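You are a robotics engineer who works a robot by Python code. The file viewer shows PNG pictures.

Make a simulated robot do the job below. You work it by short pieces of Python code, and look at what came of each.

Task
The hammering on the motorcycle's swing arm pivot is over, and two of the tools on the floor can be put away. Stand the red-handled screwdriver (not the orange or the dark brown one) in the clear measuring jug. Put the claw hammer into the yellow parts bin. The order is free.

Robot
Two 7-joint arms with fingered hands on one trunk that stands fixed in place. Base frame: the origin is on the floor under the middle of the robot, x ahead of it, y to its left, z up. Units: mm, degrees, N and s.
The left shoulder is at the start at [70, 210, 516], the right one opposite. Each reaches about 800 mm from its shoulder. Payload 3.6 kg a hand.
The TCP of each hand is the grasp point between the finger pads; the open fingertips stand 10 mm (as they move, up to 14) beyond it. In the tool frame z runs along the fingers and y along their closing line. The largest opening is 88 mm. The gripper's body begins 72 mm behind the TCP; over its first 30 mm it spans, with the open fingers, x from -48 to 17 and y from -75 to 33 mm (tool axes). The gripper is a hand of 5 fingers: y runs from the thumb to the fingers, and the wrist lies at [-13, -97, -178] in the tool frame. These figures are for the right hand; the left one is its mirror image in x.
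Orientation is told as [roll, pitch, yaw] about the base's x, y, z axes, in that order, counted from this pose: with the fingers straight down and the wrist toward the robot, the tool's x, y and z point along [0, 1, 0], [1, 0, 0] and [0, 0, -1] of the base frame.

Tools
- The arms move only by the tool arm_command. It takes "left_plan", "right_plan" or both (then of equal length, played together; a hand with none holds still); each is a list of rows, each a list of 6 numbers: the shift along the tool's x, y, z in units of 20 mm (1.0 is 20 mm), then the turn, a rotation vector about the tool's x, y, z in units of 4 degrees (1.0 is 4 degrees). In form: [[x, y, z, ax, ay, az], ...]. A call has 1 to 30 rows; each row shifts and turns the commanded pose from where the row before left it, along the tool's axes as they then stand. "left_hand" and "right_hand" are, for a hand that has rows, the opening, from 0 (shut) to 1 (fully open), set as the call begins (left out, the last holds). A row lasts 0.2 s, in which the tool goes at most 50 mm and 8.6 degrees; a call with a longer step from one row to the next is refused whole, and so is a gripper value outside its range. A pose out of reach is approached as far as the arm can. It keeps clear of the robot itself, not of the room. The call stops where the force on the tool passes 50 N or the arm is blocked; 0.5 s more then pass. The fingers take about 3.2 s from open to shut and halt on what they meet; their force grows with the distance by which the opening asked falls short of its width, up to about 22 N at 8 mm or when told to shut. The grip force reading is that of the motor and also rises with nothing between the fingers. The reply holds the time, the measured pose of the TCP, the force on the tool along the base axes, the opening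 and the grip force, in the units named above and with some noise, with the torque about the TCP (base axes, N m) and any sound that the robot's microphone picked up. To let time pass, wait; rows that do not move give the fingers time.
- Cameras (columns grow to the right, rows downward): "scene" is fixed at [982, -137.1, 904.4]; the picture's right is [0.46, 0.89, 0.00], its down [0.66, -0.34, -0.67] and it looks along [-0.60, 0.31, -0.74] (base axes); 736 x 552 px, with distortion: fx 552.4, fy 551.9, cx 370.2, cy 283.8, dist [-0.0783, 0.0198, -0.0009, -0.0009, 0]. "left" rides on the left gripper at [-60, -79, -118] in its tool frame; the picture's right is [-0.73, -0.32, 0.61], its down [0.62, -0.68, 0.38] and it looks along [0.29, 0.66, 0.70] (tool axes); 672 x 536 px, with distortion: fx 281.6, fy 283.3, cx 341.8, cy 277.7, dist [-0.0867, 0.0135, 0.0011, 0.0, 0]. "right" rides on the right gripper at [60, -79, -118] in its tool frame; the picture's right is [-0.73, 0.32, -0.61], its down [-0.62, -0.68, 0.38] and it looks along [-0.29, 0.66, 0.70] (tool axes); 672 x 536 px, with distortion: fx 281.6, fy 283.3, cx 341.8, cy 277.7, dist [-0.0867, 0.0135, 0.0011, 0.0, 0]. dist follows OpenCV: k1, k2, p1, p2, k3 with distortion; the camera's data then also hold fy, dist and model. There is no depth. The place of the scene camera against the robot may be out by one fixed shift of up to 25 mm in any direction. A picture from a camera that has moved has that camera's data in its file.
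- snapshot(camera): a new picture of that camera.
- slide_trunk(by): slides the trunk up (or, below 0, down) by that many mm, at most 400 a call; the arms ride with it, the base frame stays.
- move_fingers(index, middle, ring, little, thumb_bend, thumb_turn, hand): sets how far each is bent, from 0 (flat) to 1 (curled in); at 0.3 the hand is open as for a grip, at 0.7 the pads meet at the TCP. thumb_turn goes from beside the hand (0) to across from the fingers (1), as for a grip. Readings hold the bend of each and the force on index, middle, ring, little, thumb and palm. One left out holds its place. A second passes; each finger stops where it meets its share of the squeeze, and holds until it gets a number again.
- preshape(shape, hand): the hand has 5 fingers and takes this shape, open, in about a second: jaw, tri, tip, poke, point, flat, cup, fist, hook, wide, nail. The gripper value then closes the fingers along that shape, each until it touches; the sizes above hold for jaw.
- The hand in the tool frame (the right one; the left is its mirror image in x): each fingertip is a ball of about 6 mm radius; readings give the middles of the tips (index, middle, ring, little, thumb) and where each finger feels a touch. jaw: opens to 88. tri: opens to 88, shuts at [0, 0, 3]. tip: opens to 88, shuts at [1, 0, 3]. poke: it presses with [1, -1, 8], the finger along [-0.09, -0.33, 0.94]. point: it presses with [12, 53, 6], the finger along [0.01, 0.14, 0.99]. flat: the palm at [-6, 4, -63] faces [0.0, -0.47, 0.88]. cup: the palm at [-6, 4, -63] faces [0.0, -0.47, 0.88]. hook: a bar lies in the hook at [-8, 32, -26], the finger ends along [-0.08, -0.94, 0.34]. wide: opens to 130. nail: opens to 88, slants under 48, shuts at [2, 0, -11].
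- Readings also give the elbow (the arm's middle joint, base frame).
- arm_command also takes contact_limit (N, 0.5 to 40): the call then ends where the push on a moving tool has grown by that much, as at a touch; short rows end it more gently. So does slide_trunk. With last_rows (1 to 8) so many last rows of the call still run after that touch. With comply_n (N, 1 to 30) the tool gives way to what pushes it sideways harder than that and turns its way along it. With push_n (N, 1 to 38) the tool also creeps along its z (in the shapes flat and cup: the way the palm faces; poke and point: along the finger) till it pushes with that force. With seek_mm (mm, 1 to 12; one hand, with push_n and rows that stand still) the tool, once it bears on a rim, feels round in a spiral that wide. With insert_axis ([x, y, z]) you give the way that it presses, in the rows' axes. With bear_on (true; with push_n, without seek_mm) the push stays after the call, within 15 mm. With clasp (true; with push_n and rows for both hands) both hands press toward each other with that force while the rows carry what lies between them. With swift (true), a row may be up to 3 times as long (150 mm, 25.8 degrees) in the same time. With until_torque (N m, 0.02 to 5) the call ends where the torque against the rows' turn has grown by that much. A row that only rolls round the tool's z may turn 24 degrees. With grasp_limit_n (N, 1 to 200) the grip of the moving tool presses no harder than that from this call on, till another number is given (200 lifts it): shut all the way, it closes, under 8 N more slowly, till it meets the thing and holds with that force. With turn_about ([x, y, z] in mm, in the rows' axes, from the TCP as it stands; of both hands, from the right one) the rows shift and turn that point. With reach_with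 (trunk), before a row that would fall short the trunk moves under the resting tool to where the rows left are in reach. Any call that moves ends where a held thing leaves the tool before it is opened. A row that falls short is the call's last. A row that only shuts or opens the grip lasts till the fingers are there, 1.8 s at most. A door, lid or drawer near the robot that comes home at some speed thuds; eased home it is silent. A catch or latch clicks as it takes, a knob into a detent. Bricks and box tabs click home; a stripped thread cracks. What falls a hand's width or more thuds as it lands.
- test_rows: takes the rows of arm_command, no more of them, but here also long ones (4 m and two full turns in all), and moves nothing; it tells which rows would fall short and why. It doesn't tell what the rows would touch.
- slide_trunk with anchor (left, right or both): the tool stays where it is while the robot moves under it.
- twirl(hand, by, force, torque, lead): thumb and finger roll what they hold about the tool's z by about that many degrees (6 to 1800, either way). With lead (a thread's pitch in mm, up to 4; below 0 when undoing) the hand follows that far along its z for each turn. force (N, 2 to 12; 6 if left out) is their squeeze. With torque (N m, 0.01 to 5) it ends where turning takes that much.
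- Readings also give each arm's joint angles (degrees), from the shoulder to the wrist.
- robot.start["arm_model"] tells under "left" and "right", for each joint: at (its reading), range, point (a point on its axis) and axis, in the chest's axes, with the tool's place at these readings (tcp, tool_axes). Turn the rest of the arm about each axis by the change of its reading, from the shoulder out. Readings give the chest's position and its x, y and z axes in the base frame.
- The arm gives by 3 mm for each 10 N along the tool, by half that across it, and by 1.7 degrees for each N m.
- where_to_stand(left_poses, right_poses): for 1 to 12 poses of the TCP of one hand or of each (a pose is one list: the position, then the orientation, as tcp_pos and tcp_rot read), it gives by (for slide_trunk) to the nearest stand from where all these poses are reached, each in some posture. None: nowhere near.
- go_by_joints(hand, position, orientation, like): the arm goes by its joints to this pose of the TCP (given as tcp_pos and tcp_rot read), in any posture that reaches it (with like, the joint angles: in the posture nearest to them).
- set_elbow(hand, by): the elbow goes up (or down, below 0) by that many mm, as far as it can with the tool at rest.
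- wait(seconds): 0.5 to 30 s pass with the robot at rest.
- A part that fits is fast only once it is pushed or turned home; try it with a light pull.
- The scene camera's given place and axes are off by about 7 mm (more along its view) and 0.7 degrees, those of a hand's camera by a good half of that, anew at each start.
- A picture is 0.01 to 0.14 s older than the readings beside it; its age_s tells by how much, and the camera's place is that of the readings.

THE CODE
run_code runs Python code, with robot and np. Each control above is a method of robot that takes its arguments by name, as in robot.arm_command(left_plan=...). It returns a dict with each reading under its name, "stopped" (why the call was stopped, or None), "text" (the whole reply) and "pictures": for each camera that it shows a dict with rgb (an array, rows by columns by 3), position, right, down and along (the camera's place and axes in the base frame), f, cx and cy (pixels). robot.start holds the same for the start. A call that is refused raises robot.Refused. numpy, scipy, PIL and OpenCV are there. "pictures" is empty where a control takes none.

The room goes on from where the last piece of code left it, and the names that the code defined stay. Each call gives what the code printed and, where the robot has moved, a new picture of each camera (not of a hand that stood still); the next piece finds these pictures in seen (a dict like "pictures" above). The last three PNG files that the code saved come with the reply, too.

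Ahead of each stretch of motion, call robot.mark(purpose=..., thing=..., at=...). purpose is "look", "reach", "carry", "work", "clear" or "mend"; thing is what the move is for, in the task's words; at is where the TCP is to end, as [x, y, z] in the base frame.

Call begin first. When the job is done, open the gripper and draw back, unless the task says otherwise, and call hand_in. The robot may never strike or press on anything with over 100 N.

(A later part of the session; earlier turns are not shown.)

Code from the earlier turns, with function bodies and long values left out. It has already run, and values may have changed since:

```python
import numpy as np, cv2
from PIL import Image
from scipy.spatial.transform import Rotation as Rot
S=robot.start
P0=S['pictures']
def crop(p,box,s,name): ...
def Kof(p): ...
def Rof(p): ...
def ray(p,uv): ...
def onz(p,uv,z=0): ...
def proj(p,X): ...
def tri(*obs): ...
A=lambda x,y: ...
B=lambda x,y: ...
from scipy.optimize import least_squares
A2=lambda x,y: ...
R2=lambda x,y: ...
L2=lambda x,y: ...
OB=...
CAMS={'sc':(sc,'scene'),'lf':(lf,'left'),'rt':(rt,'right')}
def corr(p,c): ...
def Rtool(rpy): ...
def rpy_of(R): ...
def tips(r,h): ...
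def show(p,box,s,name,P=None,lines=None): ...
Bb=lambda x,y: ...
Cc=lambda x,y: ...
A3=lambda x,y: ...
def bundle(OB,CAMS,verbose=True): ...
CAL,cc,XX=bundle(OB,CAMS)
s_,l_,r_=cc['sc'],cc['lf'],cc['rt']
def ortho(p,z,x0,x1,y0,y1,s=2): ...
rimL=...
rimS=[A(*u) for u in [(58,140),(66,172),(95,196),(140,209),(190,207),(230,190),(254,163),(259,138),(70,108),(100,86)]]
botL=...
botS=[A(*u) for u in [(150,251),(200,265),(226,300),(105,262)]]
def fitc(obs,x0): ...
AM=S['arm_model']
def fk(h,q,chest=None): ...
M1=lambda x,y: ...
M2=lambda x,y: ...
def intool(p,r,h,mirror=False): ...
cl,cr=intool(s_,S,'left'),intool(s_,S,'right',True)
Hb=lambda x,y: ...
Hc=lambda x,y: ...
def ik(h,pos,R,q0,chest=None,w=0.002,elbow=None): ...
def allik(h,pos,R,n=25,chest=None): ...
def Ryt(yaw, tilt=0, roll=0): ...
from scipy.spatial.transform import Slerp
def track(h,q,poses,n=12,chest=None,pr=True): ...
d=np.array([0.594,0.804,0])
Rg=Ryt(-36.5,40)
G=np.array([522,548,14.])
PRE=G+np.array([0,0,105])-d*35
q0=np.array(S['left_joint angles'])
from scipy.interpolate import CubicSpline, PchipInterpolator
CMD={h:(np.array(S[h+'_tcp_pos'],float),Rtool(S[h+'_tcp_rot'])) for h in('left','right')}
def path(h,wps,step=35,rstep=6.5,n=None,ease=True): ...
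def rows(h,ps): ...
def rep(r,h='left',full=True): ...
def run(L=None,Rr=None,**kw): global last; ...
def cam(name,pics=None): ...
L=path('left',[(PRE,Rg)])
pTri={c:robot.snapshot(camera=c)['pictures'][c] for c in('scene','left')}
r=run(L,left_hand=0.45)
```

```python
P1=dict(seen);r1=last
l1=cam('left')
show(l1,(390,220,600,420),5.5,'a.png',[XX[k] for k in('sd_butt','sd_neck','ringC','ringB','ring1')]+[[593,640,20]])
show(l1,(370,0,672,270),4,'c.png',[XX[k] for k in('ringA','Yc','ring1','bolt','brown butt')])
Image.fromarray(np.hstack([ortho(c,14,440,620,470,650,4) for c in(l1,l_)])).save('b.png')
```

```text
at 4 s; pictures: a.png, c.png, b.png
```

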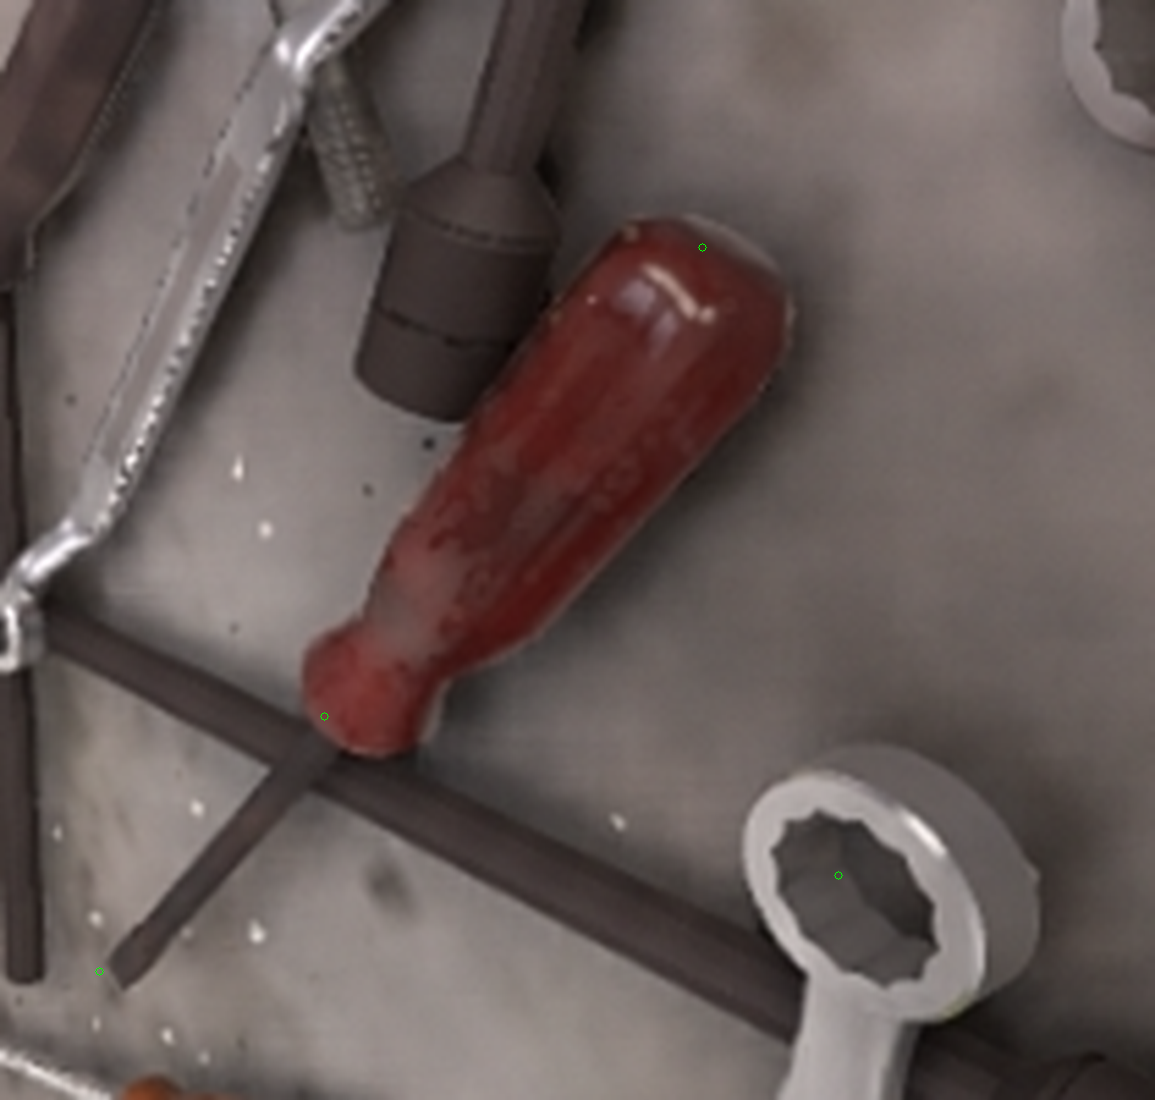

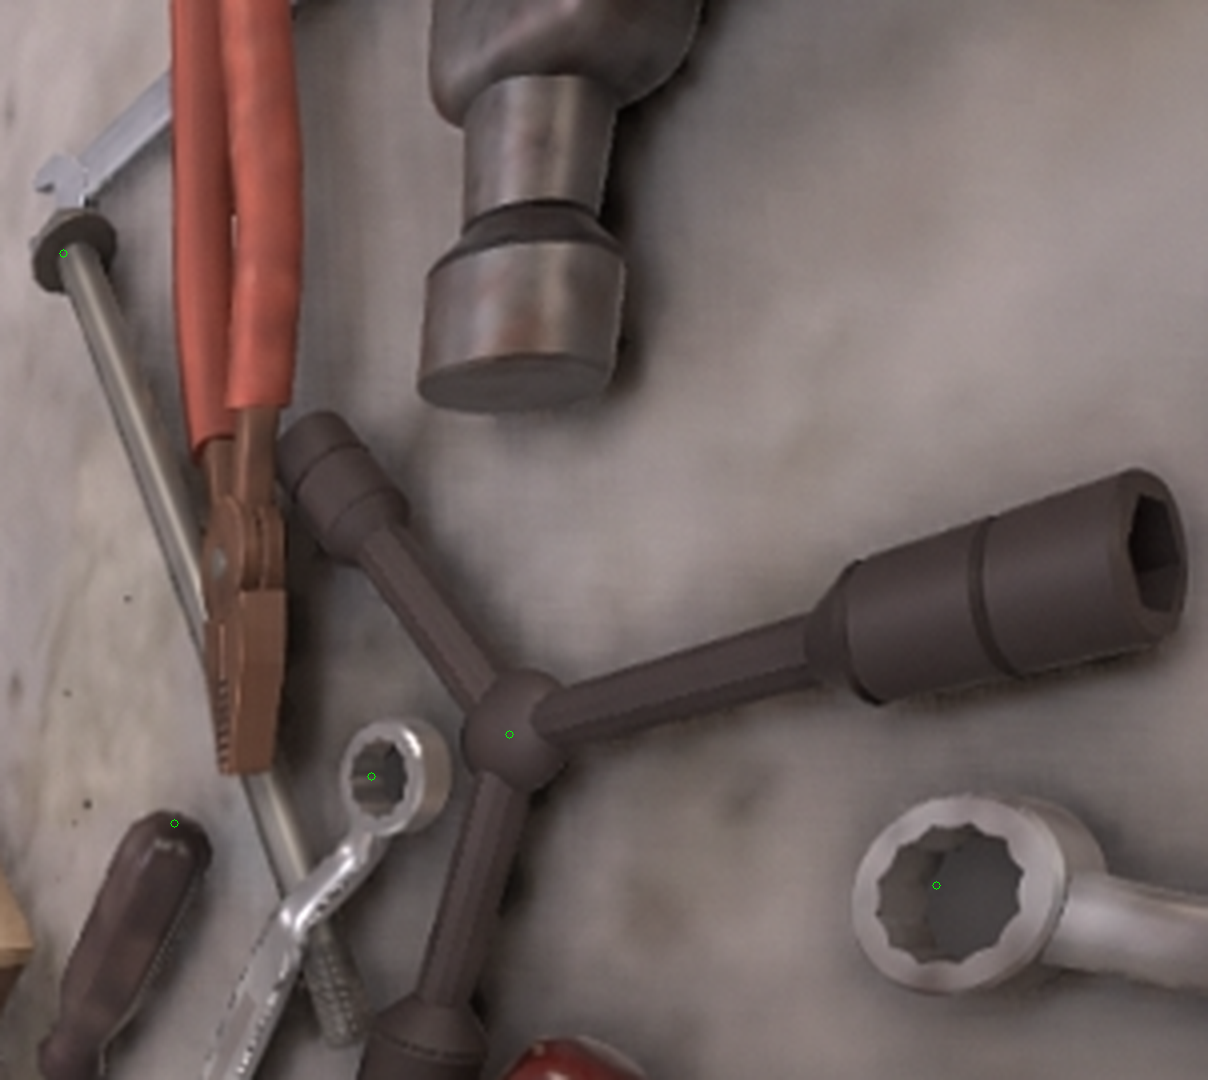

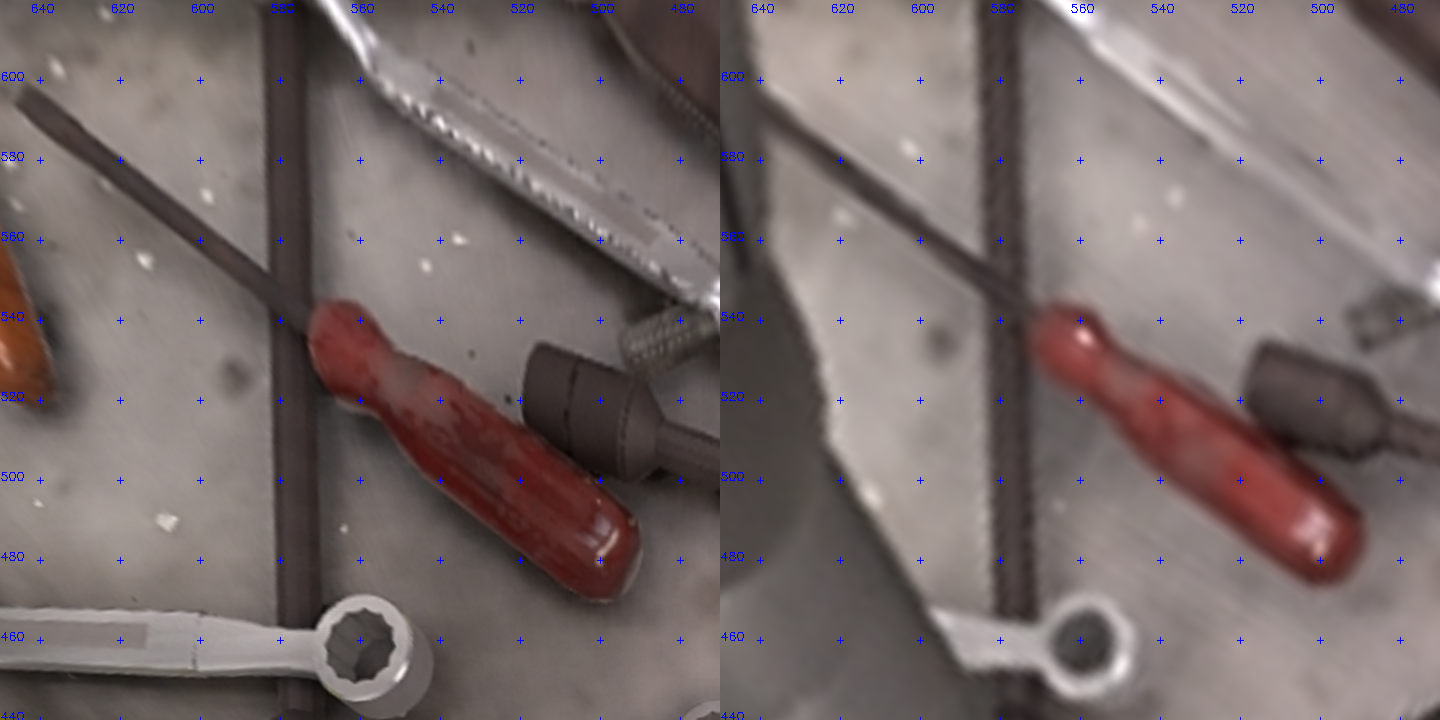

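```python
Na=lambda x,y:(390+x/5.5-.5,220+y/5.5-.5);Nc=lambda x,y:(370+x/4-.5,y/4-.5)
CAMS['l1']=(P1['left'],'left')
OB['ringC'][2]['l1']=Na(855,897);OB['ring1'][2]['l1']=Nc(949,893);OB['ringA'][2]['l1']=Nc(380,777);OB['Yc'][2]['l1']=Nc(521,732)
OB['s5']=(1,1,{'lf':Bb(476,476),'l1':Na(238,467)});OB['s6']=(1,1,{'lf':Bb(471,496),'l1':Na(265,529)})
OB['s7']=(1,1,{'sc':A(850,396),'l1':Na(618,822)});OB['st3']=(0,.5,{'lf':Bb(418,590),'l1':Na(385,885)})
OB['sd_tip']=(18,8,{'sc':A(982,466),'l1':Na(115,980)})
CAL,cc,XX=bundle(OB,CAMS)
s_,l_,r_,l1=cc['sc'],cc['lf'],cc['rt'],cc['l1']
# silhouette points of the cylindrical part and the shaft
sil=[(l1,[Na(*u) for u in[(575,283),(520,352),(465,428),(425,490),(745,410),(690,470),(620,548),(560,612)]],0),
(l_,[Bb(*u) for u in[(580,541),(550,539),(520,539),(580,588),(550,587),(520,584)]],0),
(s_,[A(*u) for u in[(700,415),(740,419),(770,424),(690,451),(775,460)]],0),
(l1,[Na(*u) for u in[(268,776),(200,853),(294,800),(222,877)]],1)]
def axis(x):
    a=np.array([482+x[0]*.804,493-x[0]*.594,x[1]]);b=np.array([593+x[2]*.804,640-x[2]*.594,x[3]]);return a,(b-a)/np.linalg.norm(b-a)
def sr(p,u,a,dd):
    o,v=ray(p,u);n=np.cross(v,dd);n/=np.linalg.norm(n);t=np.linalg.lstsq(np.c_[dd,-v],o-a,rcond=None)[0];return t[0],(o-a)@n
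def f(x):
    a,dd=axis(x);r=[]
    for p,us,k in sil:
        for u in us: r.append((abs(sr(p,u,a,dd)[1])-x[4+k])*(1 if p is l1 else .5))
    r+=list(np.cross(XX['sd_tip']-a,dd)*.5);return r
s=least_squares(f,[0,12,0,20,12,3]);print(s.x,s.fun)
SA,SD=axis(s.x);print(SA,SD.round(3).tolist(),np.degrees(np.arctan2(SD[1],SD[0])),'tip s',(XX['sd_tip']-SA)@SD)
for u in[(625,225),(790,300),(775,365),(400,525),(380,570),(362,615),(330,630),(304,680),(535,638),(490,665),(447,683),(435,720),(400,753)]: print(u,np.array(sr(l1,Na(*u),SA,SD)))
print('butt',sr(l_,Bb(612,565),SA,SD),sr(s_,A(670,432),SA,SD))
SN=np.array([SD[1],-SD[0],0]);SN/=np.linalg.norm(SN)
for p,u,z in[(l1,Na(357,368),17),(l1,Na(395,405),20),(l1,Na(455,421),17),(l_,Bb(532,503),14),(l_,Bb(535,525),20)]:
    X=onz(p,u,z);print('socket end',X,(X-SA)@SD,(X-SA)@SN)
print('ham face',tri((l1,Nc(514,386)),(l_,B(443,334)),(s_,A(548,508))),onz(l1,Nc(514,386),15))
show(l1,(280,230,410,420),6,'a.png',tips(r1,'left'))
show(cam('scene'),(470,170,610,340),6,'b.png',tips(r1,'left'))
```

```text
[[2.4, 1.34, 1.87, -0.72, 0.6, -0.23], [-1.06, 0.1, -1.02, -0.52, 0.26, 0.08], [-2.77, -2.97, 0.8, -0.21, -0.04, -0.25]] 98.49711064745252
sp1 [528.8  76.3   1.3] {'sc': 0.3, 'rt': 0.4, 'lf': 0.6}
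sp2 [643.9 -18.4   1.4] {'sc': 0.2, 'rt': 0.4, 'lf': 0.2}
dk [631.7  12.8   0.8] {'sc': 0.1, 'rt': 0.3, 'lf': 0.2}
dk1 [413.3 128.9   1. ] {'sc': 0.3, 'rt': 0.2, 'lf': 0.2}
dk2 [433.7 145.9   1.1] {'sc': 0.2, 'rt': 0.1, 'lf': 0.2}
w3 [438.4  74.    1.1] {'rt': 0.0, 'lf': 0.1}
cable [449.8 132.    3.3] {'sc': 0.3, 'rt': 0.2, 'lf': 0.2}
plug [600.8 196.    8.4] {'sc': 0.4, 'rt': 0.4, 'lf': 0.4}
res [505.3 201.1   4.9] {'sc': 0.4, 'rt': 0.2, 'lf': 0.2}
bolt [624.4 300.2  10.9] {'sc': 0.5, 'rt': 0.4, 'lf': 0.5}
stain [209.2 421.7  -0.1] {'sc': 0.2, 'lf': 0.1}
stain2 [201.3 449.9   0. ] {'sc': 0.1, 'lf': 0.0}
w4 [205.  466.2   1.7] {'sc': 0.6, 'lf': 0.3}
binA [505.   81.1 125.5] {'sc': 0.3, 'rt': 0.4, 'lf': 0.7}
binB [658.9 -89.3 126.4] {'sc': 0.3, 'rt': 0.4, 'lf': 0.2}
sd_butt [480.5 493.2  11.2] {'sc': 0.6, 'lf': 0.7}
sd_neck [535.7 568.   15.4] {'sc': 0.2, 'lf': 0.3}
ring1 [436.5 469.4   9.6] {'sc': 0.2, 'lf': 0.6, 'l1': 0.1}
ring2 [248.6 515.6  29. ] {'sc': 0.2, 'lf': 0.1}
Tend1 [413.4 410.2   5. ] {'sc': 0.0, 'lf': 0.0}
Tend2 [232.4 477.9   5.9] {'sc': 0.1, 'lf': 0.0}
ringA [528.8 444.8   8.5] {'sc': 0.1, 'lf': 0.2, 'l1': 0.1}
ringB [636.  584.8  15.4] {'sc': 0.1, 'lf': 0.1}
Yc [498.4 441.6   8.2] {'sc': 0.2, 'lf': 0.4, 'l1': 0.1}
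ringC [453.1 554.9  22.6] {'sc': 1.2, 'lf': 0.5, 'l1': 0.3}
brown butt [592.3 446.7   7.4] {'sc': 0.4, 'lf': 0.5}
spout [188.1 314.7 144.3] {'sc': 1.3, 'lf': 0.2}
s5 [577.1 541.1   0.7] {'lf': 0.7, 'l1': 0.3}
s6 [569.4 550.1   0.9] {'lf': 0.1, 'l1': 0.1}
s7 [497.7 572.4   1.3] {'sc': 19.4, 'l1': 0.4}
st3 [540.9 602.9  -0.1] {'lf': 1.1, 'l1': 0.3}
sd_tip [590.9 642.1  17.7] {'sc': 0.3, 'l1': 0.1}
[-2.9 11.1 -2.4 17.9 11.5  2.6] [-0.   0.2 -0.  -0.8  0.1  0.1  0.2  0.2  0.7  0.7  0.3 -0.4  0.  -0.1
 -0.   0.1 -0.4 -0.4 -0.5  0.   0.2  0.  -0.3  0.1 -0.1 -0.3]
[479.6 494.7  11.1] [0.605, 0.796, 0.037] 52.77650464803438 tip s 184.69518188932975
(625, 225) [ 2.6 10.9]
(790, 300) [-0.6 -7.5]
(775, 365) [  6.5 -10.7]
(400, 525) [56.8 10.5]
(380, 570) [65.3  8.9]
(362, 615) [74.1  7. ]
(330, 630) [80.1  9.1]
(304, 680) [91.4  7.6]
(535, 638) [ 57.5 -11.7]
(490, 665) [66.2 -9.9]
(447, 683) [73.8 -7.4]
(435, 720) [80.4 -9.6]
(400, 753) [89.9 -9.2]
butt (np.float64(-3.362610667285269), np.float64(1.8684218933402794)) (np.float64(-0.488642497512656), np.float64(0.7659778564517266))
socket end [530.9 514.   17. ] 46.519835747301485 29.140878530272666
socket end [520.6 517.   20. ] 42.789163963982816 19.10777091003033
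socket end [513.  518.2  17. ] 39.024985683224834 12.349549687873763
socket end [534.  513.7  14. ] 48.06223498909704 31.806909004001735
socket end [518.8 515.4  20. ] 40.43347149164713 18.628331248442407
ham face (array([495.4, 390.7,  14.6]), [1.6, 1.1, 1.2]) [493.2 390.7  15. ]
at 4 s; pictures: a.png, b.png
```

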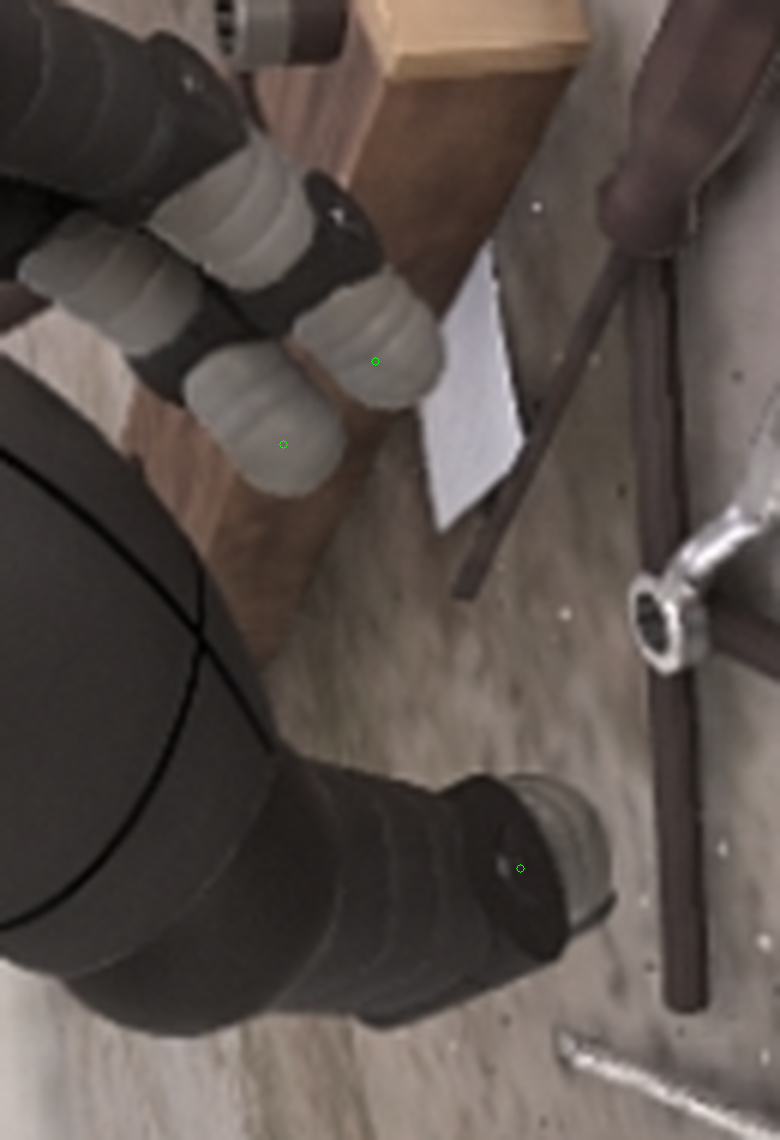

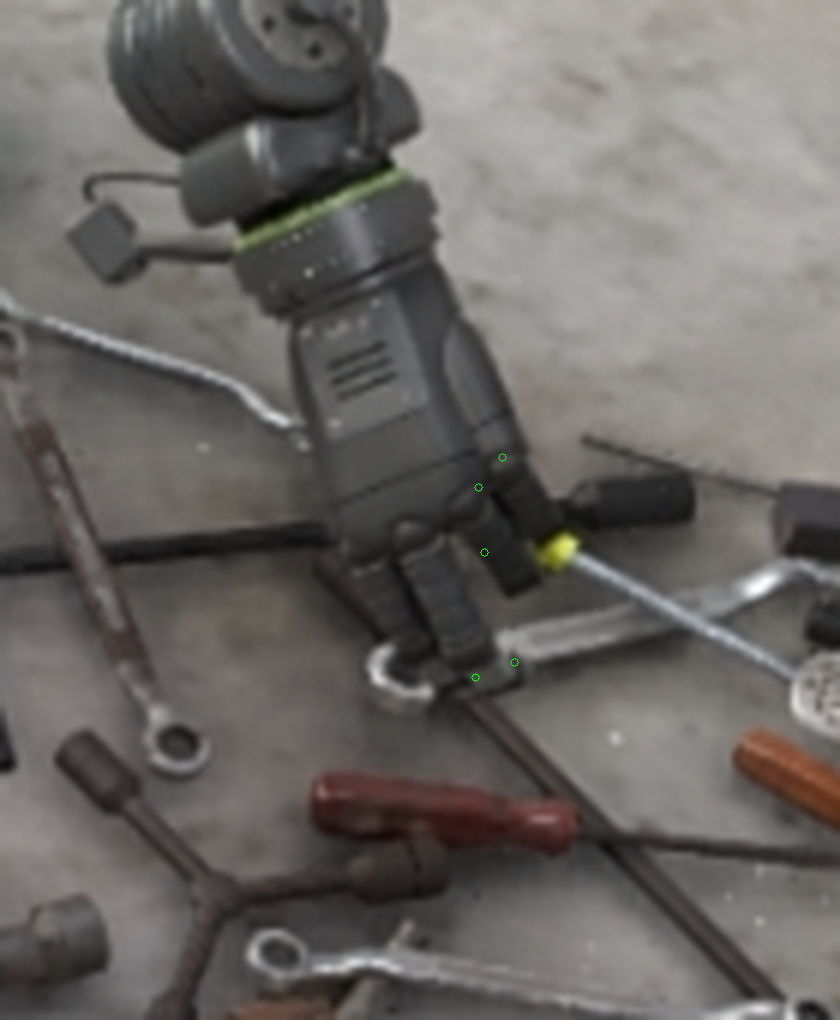

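```python
del OB['s7']
CAL,cc,XX=bundle(OB,CAMS,False);print({k:v.round(2).tolist() for k,v in CAL.items()})
old={id(s_):'sc',id(l_):'lf',id(l1):'l1'}
sil=[(cc[old[id(p)]],u,k) for p,u,k in sil]
s_,l_,r_,l1=cc['sc'],cc['lf'],cc['rt'],cc['l1']
s=least_squares(f,[0,12,0,20,12,3]);SA,SD=axis(s.x);print(s.x,SA,SD.round(3).tolist())
def meas(h='left',n=6):
    rs=[robot.snapshot(camera='scene') for i in range(n)]
    return {k:np.mean([r[h+'_'+k] for r in rs],0) for k in('tcp_pos','tcp_rot','force','ft_torque')},rs
try:
    m,rs=meas();print(m,[r['left_tcp_pos'] for r in rs],[r['t'] for r in rs])
    CMD['left']=(m['tcp_pos'],Rtool(m['tcp_rot']))
except Exception as e:
    print('no readings',repr(e));CMD['left']=(CMD['left'][0]+[.9,0,1.3],CMD['left'][1])
yawS=np.degrees(np.arctan2(SD[1],SD[0]))-90
Rg=Ryt(yawS,40);G=SA+68.5*SD;G[2]=14.0;print(G,yawS)
robot.mark(purpose='reach',thing='red-handled screwdriver',at=[float(v) for v in G])
r=run(path('left',[(G+[0,0,26],Rg)],step=24),left_hand=0.34);rep(r)
```

```text
{'scene': [1.62, 1.37, 2.28, -0.73, 0.65, -0.3], 'left': [-0.99, 0.05, -0.69, -0.52, 0.24, 0.09], 'right': [-2.77, -2.89, 0.93, -0.17, -0.07, -0.21]}
[-3.  11.7 -2.3 18.2 11.5  2.6] [479.6 494.8  11.7] [0.605, 0.795, 0.035]
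no readings KeyError('left_tcp_pos')
[521.1 549.3  14. ] -37.278497672682555
t 6.7 stopped None
  tcp_pos [519.7, 551.8, 40.7]
  tcp_rot [39.7, 0.1, -37.5]
  force [-0.3, -0.1, -0.4]
  ft_torque [-0.02, -0.03, -0.01]
  gripper_width 31.4
  gripper_force 0.2
  bend [0.57, 0.57, 0.95, 0.96, 0.55, 1.0]
  finger forces [0.0, 0.0, 0.1, 0.1, 0.0, 0.0]
  fingertips [[-7.0, 21.2, 3.1], [7.5, 21.0, 3.7], [21.2, -6.0, -46.8], [30.2, -7.1, -52.9], [0.8, -22.1, 2.2]]
  joint angles [25.8, 61.0, -58.6, 58.3, -17.0, 3.7, 39.9]
  elbow [159.0, 467.1, 369.2]
  left joints allow a turn about the tool's z of [100.0, -50.0]
  chest [1.2, 1.5, 516.0]  cmd [521.1 549.3  40. ] [ 40.    0.  -37.3]
at 7 s; pictures: scene, left
```

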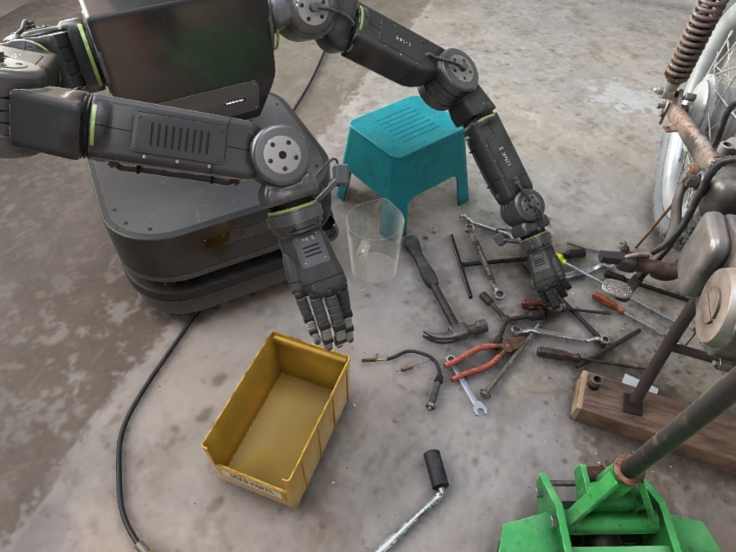

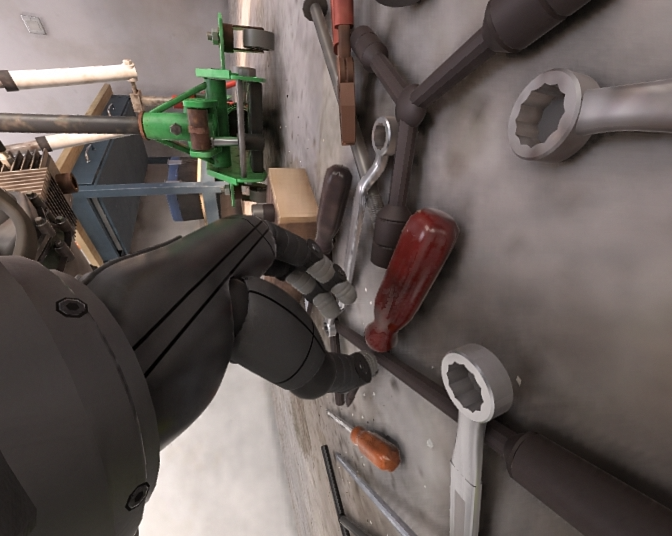

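```python
Tc={}
for h in('left',):
    qs=[intool(P0[h],S,h),intool(P1[h],r1,h),intool(seen[h],last,h)]
    print([q['position'] for q in qs])
print(last['pictures'].keys())
q=intool(P0['left'],S,'left');TC=(q['position'],Rof(q))
def avgcam(name='left',n=8):
    ps=[robot.snapshot(camera=name)['pictures'][name] for i in range(n)]
    q=dict(ps[0])
    for k in('position','right','down','along'): q[k]=np.mean([p[k] for p in ps],0)
    q['rgb']=np.mean([p['rgb'] for p in ps],0).round().astype(np.uint8);q['sd']=np.std([p['position'] for p in ps],0)
    return q
def tcp_from(q):
    R=Rof(q)@np.linalg.inv(TC[1]);return q['position']-R@TC[0],R
q2=avgcam();print(q2['sd'],q2['position'],seen['left']['position']);p,R=tcp_from(q2);print(p,rpy_of(R))
l2=corr(q2,CAL['left'])
PROF=[(-2,7),(3,11),(20,11.5),(40,11.5),(57,11.3),(66,9.4),(74,7.2),(81,9.4),(89,9),(184.7,2.6)]
def rings(a,dd):
    u=np.cross(dd,[0,0,1.]);u/=np.linalg.norm(u);v=np.cross(dd,u);th=np.linspace(0,2*np.pi,25)
    return [a+s*dd+r*(np.outer(np.cos(th),u)+np.outer(np.sin(th),v)) for s,r in PROF]
T=tips(last,'left')[[0,1,4]]
show(l2,(290,190,480,410),5,'a.png',np.r_[T,T-[0,0,26]],rings(SA,SD))
```

```text
[array([ -59.6,  -77.6, -119. ]), array([ -61.3,  -78.8, -117.9]), array([ -60.2,  -76.1, -119.4])]
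dict_keys([])
[0. 0. 0.] [384.8 500.8  94.2] [384.8 500.8  94.2]
[520.3 550.6  40.6] [ 39.7   0.1 -37.4]
at 7 s; pictures: a.png
```

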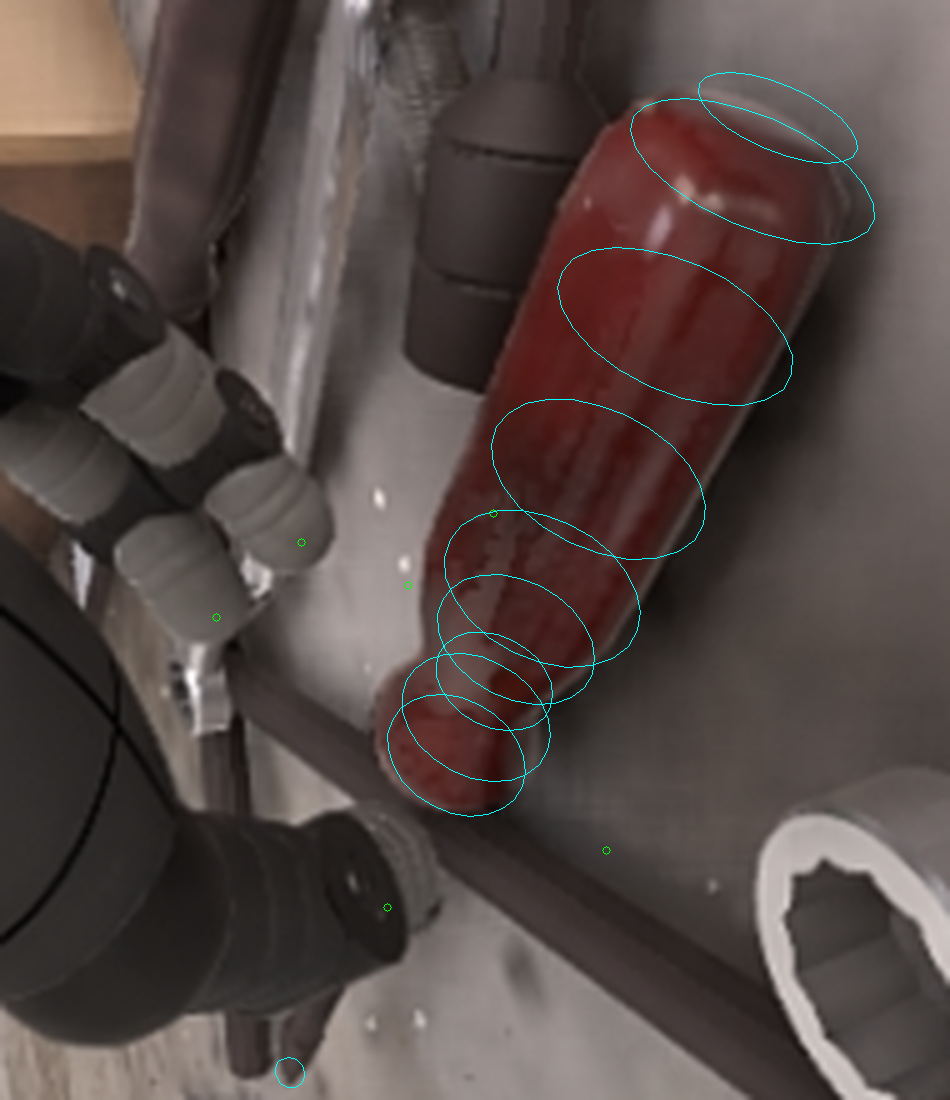

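```python
TC=(np.array([-60.1,-78.7,-118.2]),TC[1])
r=run(path('left',[(G+[0,0,0.3],Rg)],step=6.5,ease=False),contact_limit=3.0);rep(r)
pb=robot.snapshot(camera='left')['pictures']['left'];crop(pb,(270,190,460,410),4,'a.png');print(tcp_from(pb)[0])
if r['left_tcp_pos'][2]<18:
    r=run([CMD['left']],left_hand=0.0,grasp_limit_n=14);rep(r)
```

```text
t 8.2 stopped None
  tcp_pos [519.8, 550.7, 15.3]
  tcp_rot [39.7, 0.0, -37.5]
  force [0.4, -0.3, 0.3]
  ft_torque [-0.04, 0.03, 0.06]
  gripper_width 31.4
  gripper_force 0.0
  bend [0.57, 0.57, 0.95, 0.96, 0.55, 1.0]
  finger forces [0.2, 0.1, 0.1, 0.0, 0.0, 0.0]
  fingertips [[-7.0, 21.2, 3.1], [7.5, 21.0, 3.7], [21.2, -6.0, -46.8], [30.2, -7.1, -52.9], [0.8, -22.1, 2.2]]
  joint angles [23.6, 55.2, -52.8, 50.4, -18.3, 7.6, 35.4]
  elbow [164.5, 448.2, 346.9]
  left joints allow a turn about the tool's z of [70.0, -50.0]
  chest [1.2, 1.5, 516.0]  cmd [521.1 549.3  14.3] [ 40.    0.  -37.3]
[519.6 550.8  15.4]
t 10.0 stopped None
  tcp_pos [519.9, 550.4, 15.3]
  tcp_rot [39.7, 0.0, -37.5]
  force [-0.4, 0.1, 0.1]
  ft_torque [0.02, -0.05, 0.02]
  gripper_width 16.2
  gripper_force 9.9
  bend [0.65, 0.65, 0.98, 0.99, 0.61, 1.0]
  finger forces [4.9, 3.9, 0.0, 0.1, 7.9, 0.1]
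  fingertips [[-6.1, 10.6, 3.4], [7.1, 11.9, 3.1], [20.8, -5.4, -49.6], [30.4, -6.5, -55.2], [-0.2, -17.1, 2.1]]
  joint angles [23.5, 55.1, -52.7, 50.5, -18.3, 7.5, 35.4]
  elbow [163.2, 449.5, 344.7]
  left_mean force [0.35, 0.14, 0.47]
  left_touch [[-5.6, 8.3, 1.5], [6.6, 9.0, 4.8], None, None, [0.3, -12.4, 1.8]]
  right_mean force [-0.17, 0.0, -0.09]
  left joints allow a turn about the tool's z of [70.0, -50.0]
  chest [1.2, 1.5, 516.0]  cmd [521.1 549.3  14.3] [ 40.    0.  -37.3]
at 10 s; pictures: scene, left, a.png
```

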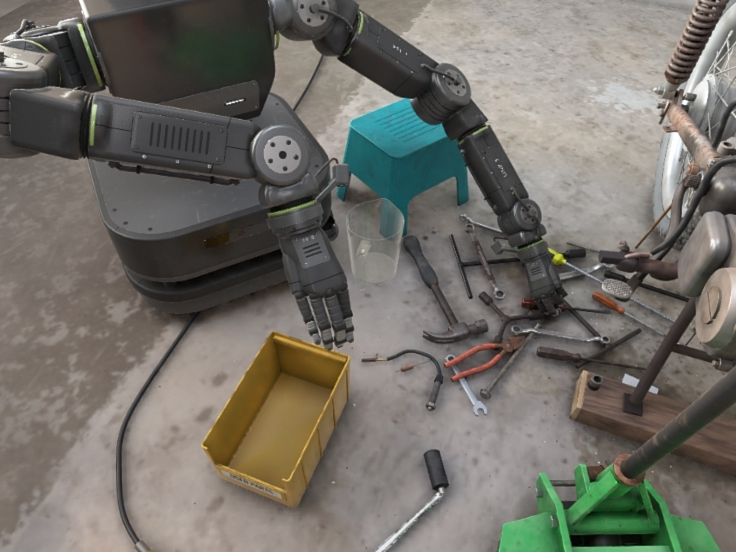

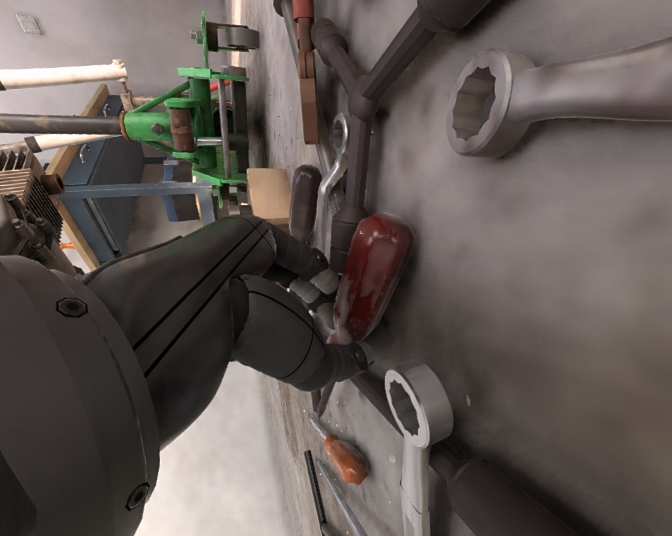

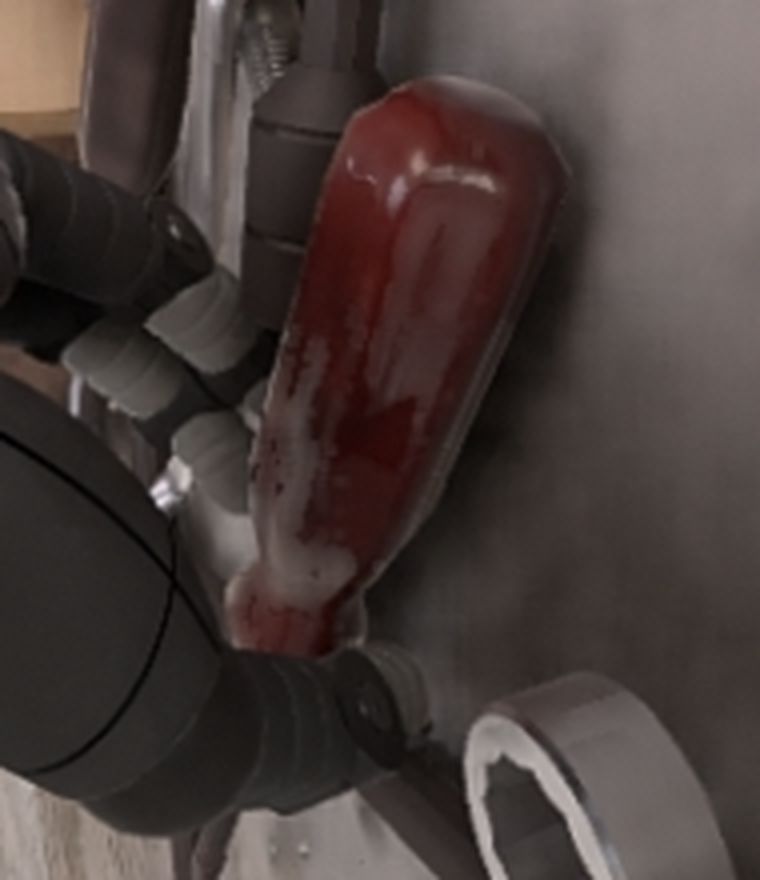

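```python
robot.mark(purpose='carry',thing='red-handled screwdriver',at=[222,268,110])
L=path('left',[(G+[0,0,28],Rg),(G+[-22,-30,110],Rg)],step=20)
r=run(L);rep(r)
pl=cam('left',robot.snapshot(camera='left')['pictures']);ps=cam('scene',robot.snapshot(camera='scene')['pictures'])
dl=np.array([-22,-30,109.7])
show(pl,(270,190,460,430),4,'a.png',None,rings(SA+dl,SD))
show(ps,(480,220,620,340),7,'b.png',None,rings(SA+dl,SD))
```

```text
t 12.2 stopped None
  tcp_pos [496.8, 520.0, 124.2]
  tcp_rot [39.9, 0.2, -37.2]
  force [0.5, -1.4, -1.7]
  ft_torque [-0.02, 0.01, -0.02]
  gripper_width 15.6
  gripper_force 13.8
  bend [0.66, 0.65, 1.0, 1.0, 0.61, 1.0]
  finger forces [6.4, 6.2, 0.0, 0.0, 11.8, 0.0]
  fingertips [[-6.1, 10.6, 3.4], [6.9, 12.2, 2.1], [22.3, -4.7, -55.0], [31.4, -4.7, -58.3], [0.3, -14.9, 2.1]]
  joint angles [40.8, 79.4, -79.5, 87.5, -6.1, -10.5, 41.6]
  elbow [129.0, 505.5, 455.9]
  left_touch [[-5.7, 8.2, 0.7], [5.6, 8.7, 5.1], None, None, [1.1, -11.1, 0.9]]
  left joints allow a turn about the tool's z of [0.0, -150.0]
  chest [1.2, 1.6, 516.0]  cmd [499.1 519.3 124. ] [ 40.    0.  -37.3]
at 12 s; pictures: scene, left, a.png, b.png
```

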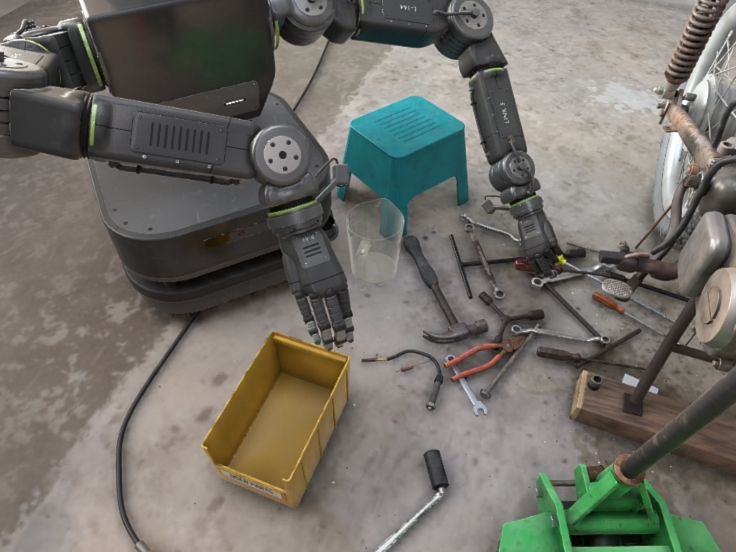

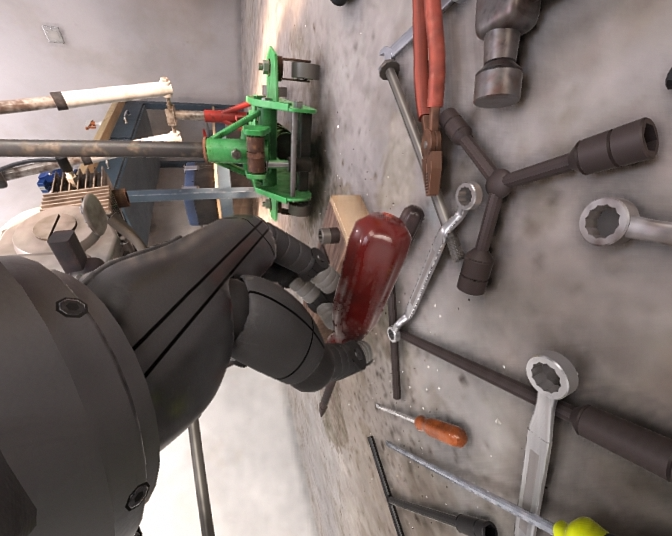

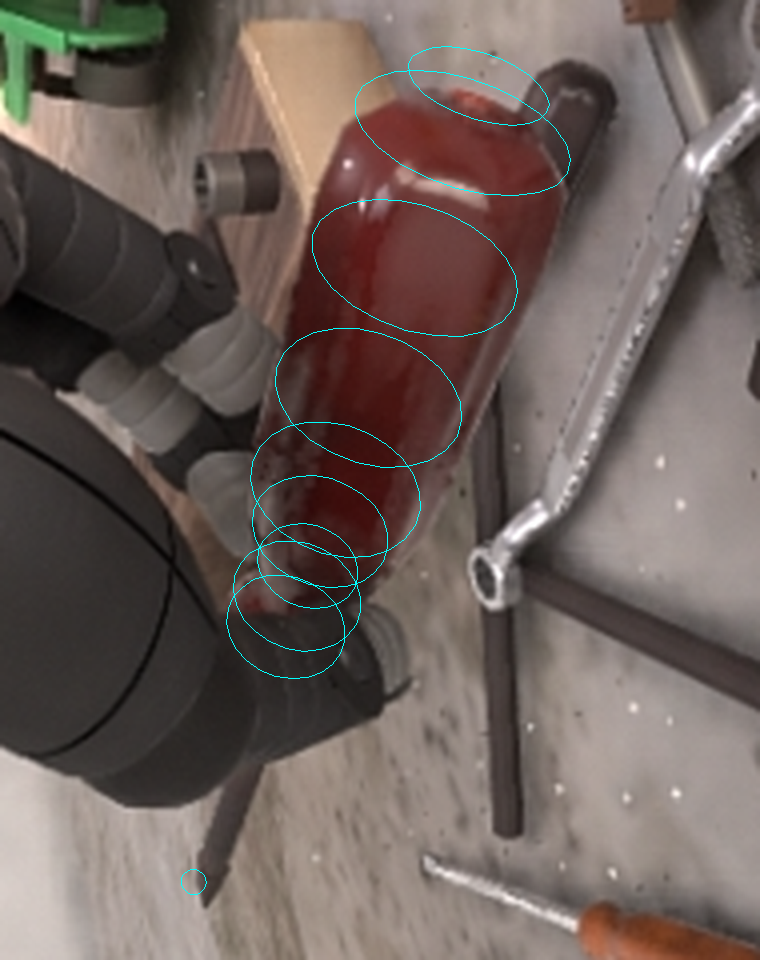

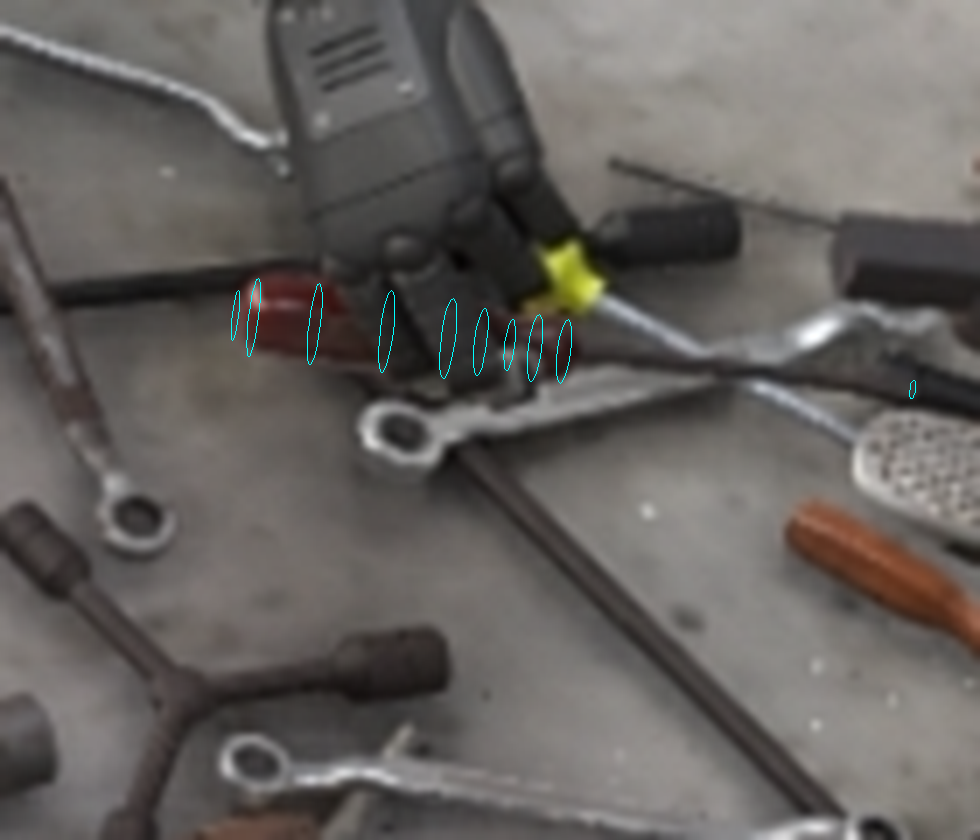

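```python
rim,_=fitc([(l_,rimL),(s_,rimS)],[243,269,144,58]);bot,_=fitc([(l_,botL),(s_,botS)],[243,269,3,45]);print(rim,bot)
def toolcam(raw):
    p,R=tcp_from(raw);c=corr(raw,CAL['left']);q=dict(c);q['position']=R.T@(c['position']-p)
    for k in('right','down','along'): q[k]=R.T@c[k]
    return q
tc=toolcam(seen['left'])
Ga=lambda x,y:(270+x/4-.5,190+y/4-.5)
silh=[Ga(*u) for u in[(320,190),(295,290),(270,390),(545,255),(505,355),(465,445)]]
def fitsd(tc,silh,tipuv):
    def f(x):
        a=x[:3];dd=x[3:]/np.linalg.norm(x[3:])
        r=[abs(sr(tc,u,a,dd)[1])-11.8 for u in silh]
        r+=list(proj(tc,a+dd*116.5)[0]-tipuv)
        r+=list((a-[0.5,-1.2,1.2])/1.0)+[np.linalg.norm(x[3:])-1]
        return r
    s=least_squares(f,[0,0,0,.78,0,.62]);print(s.fun);return s.x[:3],s.x[3:]/np.linalg.norm(s.x[3:])
ha,hd=fitsd(tc,silh,Ga(208,900));print(ha,hd.round(3).tolist(),np.degrees(np.arctan2(hd[2],hd[0])))
TIP=ha+116.5*hd
JC=np.array([*(rim[:2]+bot[:2])/2,0])
HAND=[]
def chain(pts):
    for (a,ra),(b,rb) in zip(pts[:-1],pts[1:]):
        for t in np.linspace(0,1,8): HAND.append(np.r_[np.array(a)*(1-t)+np.array(b)*t,ra*(1-t)+rb*t])
chain([((-7,21,3),6),((-7.5,28,-7),7),((-8.5,33,-27),8),((-10,20,-66),10)])
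chain([((7,21,3),6),((7,32,-5),7),((8,41,-25),8.5),((8,24,-67),10)])
chain([((22,-5,-55),6),((21,-4,-36),7),((22,20,-27),8.5),((24,20,-68),10)])
chain([((31,-5,-58),6),((32,-4,-42),7),((35,15,-35),8),((39,14,-70),10),((36,-25,-95),12)])
chain([((0,-22,2),7),((0,-31,-14),9),((0,-36,-48),14),((0,-30,-80),15)])
HAND=np.array(HAND)
def jugclear(P,rad):
    rho=np.linalg.norm(P[:,:2]-JC[:2],axis=1);z=np.minimum(P[:,2],144);rw=45+(58-45)*(z-5)/139
    return (np.where(P[:,2]>144,np.hypot(rw-rho,P[:,2]-144),rw-rho)-rad).min()
ss=np.linspace(0,89,30);rr=np.interp(ss,*np.array(PROF).T)
for gam in(20,23,26):
  for xt in(28,32,36):
    R=Ryt(-90,-gam);p=JC+[xt,0,5]-R@TIP
    print(gam,xt,p,'beta',np.degrees(np.arccos(-(R@hd)[2])).round(1),'hand',jugclear(p+HAND[:,:3]@R.T,HAND[:,3]).round(1),'handle',jugclear(p+(ha+np.outer(ss-68.2,hd))@R.T,rr).round(1))
RJ=Ryt(-90,-22);PJ=JC+[33,0,5]-RJ@TIP
UPJ=PJ+[-8,0,165]
L=path('left',[((385,400,250),Ryt(-66,6)),((275,305,295),Ryt(-85,-17)),(UPJ,RJ)])
print(len(L),robot.test_rows(left_plan=rows('left',L+[(PJ,RJ)]))['text'])
q=np.array(last['left_joint angles'])
for p,R in L+[(PJ,RJ)]:
    q,e=ik('left',p,R,q,w=0.02);print(p,'tip',p+R@TIP,'cam',p+R@[-64,-88,-132],q,round(e,1))
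```

```text
[241.2 268.6 144.3  59.2] [241.4 267.8   7.4  45.4]
[-0.1 -0.   0.1 -0.1  0.1 -0.1 -0.   0.   0.   0.1 -0.  -0. ]
[ 0.5 -1.1  1.2] [0.775, -0.004, 0.632] 39.21129309173977
20 28 [209.6 266.6 106.4] beta 30.8 hand 1.4 handle -8.8
20 32 [213.6 266.6 106.4] beta 30.8 hand 3.7 handle -5.2
20 36 [217.6 266.6 106.4] beta 30.8 hand 4.6 handle -1.8
23 28 [215.  266.6 109.3] beta 27.8 hand 4.5 handle -0.2
23 32 [219.  266.6 109.3] beta 27.8 hand 5.2 handle 3.4
23 36 [223.  266.6 109.3] beta 27.8 hand 5.5 handle 6.9
26 28 [220.5 266.6 112. ] beta 24.8 hand 5.6 handle 8.3
26 32 [224.5 266.6 112. ] beta 24.8 hand 3.4 handle 11.9
26 36 [228.5 266.6 112. ] beta 24.8 hand 0.1 handle 15.6
16 every row is in reach
left fingertips at the last pose, as now bent (base frame): [[210.0, 256.0, 109.0], [223.0, 255.0, 105.0], [258.0, 271.0, 152.0], [268.0, 272.0, 152.0], [216.0, 282.0, 107.0]]
[494.8 514.  131.9] tip [567.  606.9 129.6] cam [343.9 465.5 196.3] [ 47.6  80.7 -86.3  89.1   2.3  -9.2  34.8] 0.0
[485.1 502.4 148.3] tip [561.7 591.3 138.7] cam [335.4 464.4 221.9] [  69.8   83.6 -108.2   92.8   32.3   -6.9    7.5] 0.1
[471.  486.5 169. ] tip [552.5 569.2 149.6] cam [324.4 462.9 254. ] [  72.5   87.3 -106.1   96.8   84.5  -12.1  -45. ] 0.1
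[455.7 470.1 188.3] tip [541.  545.8 159.3] cam [314.  461.1 283.7] [  74.8   90.4 -104.   100.1  100.5  -20.4  -60.6] 0.0
[439.3 453.2 206.1] tip [527.3 521.1 167.6] cam [304.1 458.9 310.9] [  76.8   92.8 -102.1  102.7  107.7  -28.9  -66.6] 0.0
[421.9 435.8 222.5] tip [511.4 495.4 174.7] cam [294.9 456.2 335.2] [  78.4   94.6 -100.4  105.   112.4  -36.9  -69.5] 0.0
[403.7 418.  237.1] tip [493.6 468.7 180.5] cam [286.3 452.9 356.5] [ 79.7  95.9 -98.8 107.1 116.1 -44.3 -71. ] 0.0
[384.9 399.9 250.1] tip [473.8 441.2 185.1] cam [278.4 448.8 374.7] [ 80.6  96.8 -97.5 109.  119.5 -50.9 -71.7] 0.0
[364.6 380.6 262.7] tip [450.5 414.5 189.8] cam [272.4 439.1 394.4] [ 81.3  97.1 -95.7 111.8 119.9 -57.7 -69. ] 0.0
[342.5 360.1 275.3] tip [424.2 386.6 194.9] cam [265.6 427.2 412.6] [ 81.9  97.2 -94.2 115.1 120.9 -63.7 -66.2] 0.0
[319.  339.3 286.1] tip [395.4 358.6 198.7] cam [258.3 414.1 427.4] [ 82.3  97.1 -93.1 118.6 122.3 -68.7 -63.5] 0.0
[294.3 319.3 293.1] tip [364.4 331.6 199.4] cam [250.7 400.7 437.1] [ 82.2  96.7 -92.7 122.  124.1 -72.5 -61.2] 0.0
[268.9 300.8 294.7] tip [332.7 307.5 196.1] cam [240.8 386.9 439.9] [ 81.6  96.5 -93.2 125.7 125.1 -74.5 -59.3] 0.0
[241.8 284.  288. ] tip [302.  288.2 187. ] cam [222.3 371.1 433.9] [ 80.2  97.6 -94.5 130.9 123.9 -73.3 -57.8] 0.0
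[220.4 272.  278.6] tip [277.8 274.4 176. ] cam [207.4 359.8 424.8] [ 78.6  98.2 -96.3 134.4 122.1 -71.6 -57.1] 0.0
[210.1 266.6 273.4] tip [266.3 268.2 170. ] cam [200.3 354.6 419.7] [ 77.7  98.3 -97.3 136.  121.1 -70.6 -56.8] 0.0
[218.1 266.6 108.4] tip [274.3 268.2   5. ] cam [208.3 354.6 254.7] [  59.5   79.9 -108.6  115.9  114.9  -48.4  -72.6] 0.0
at 12 s; pictures: scene
```

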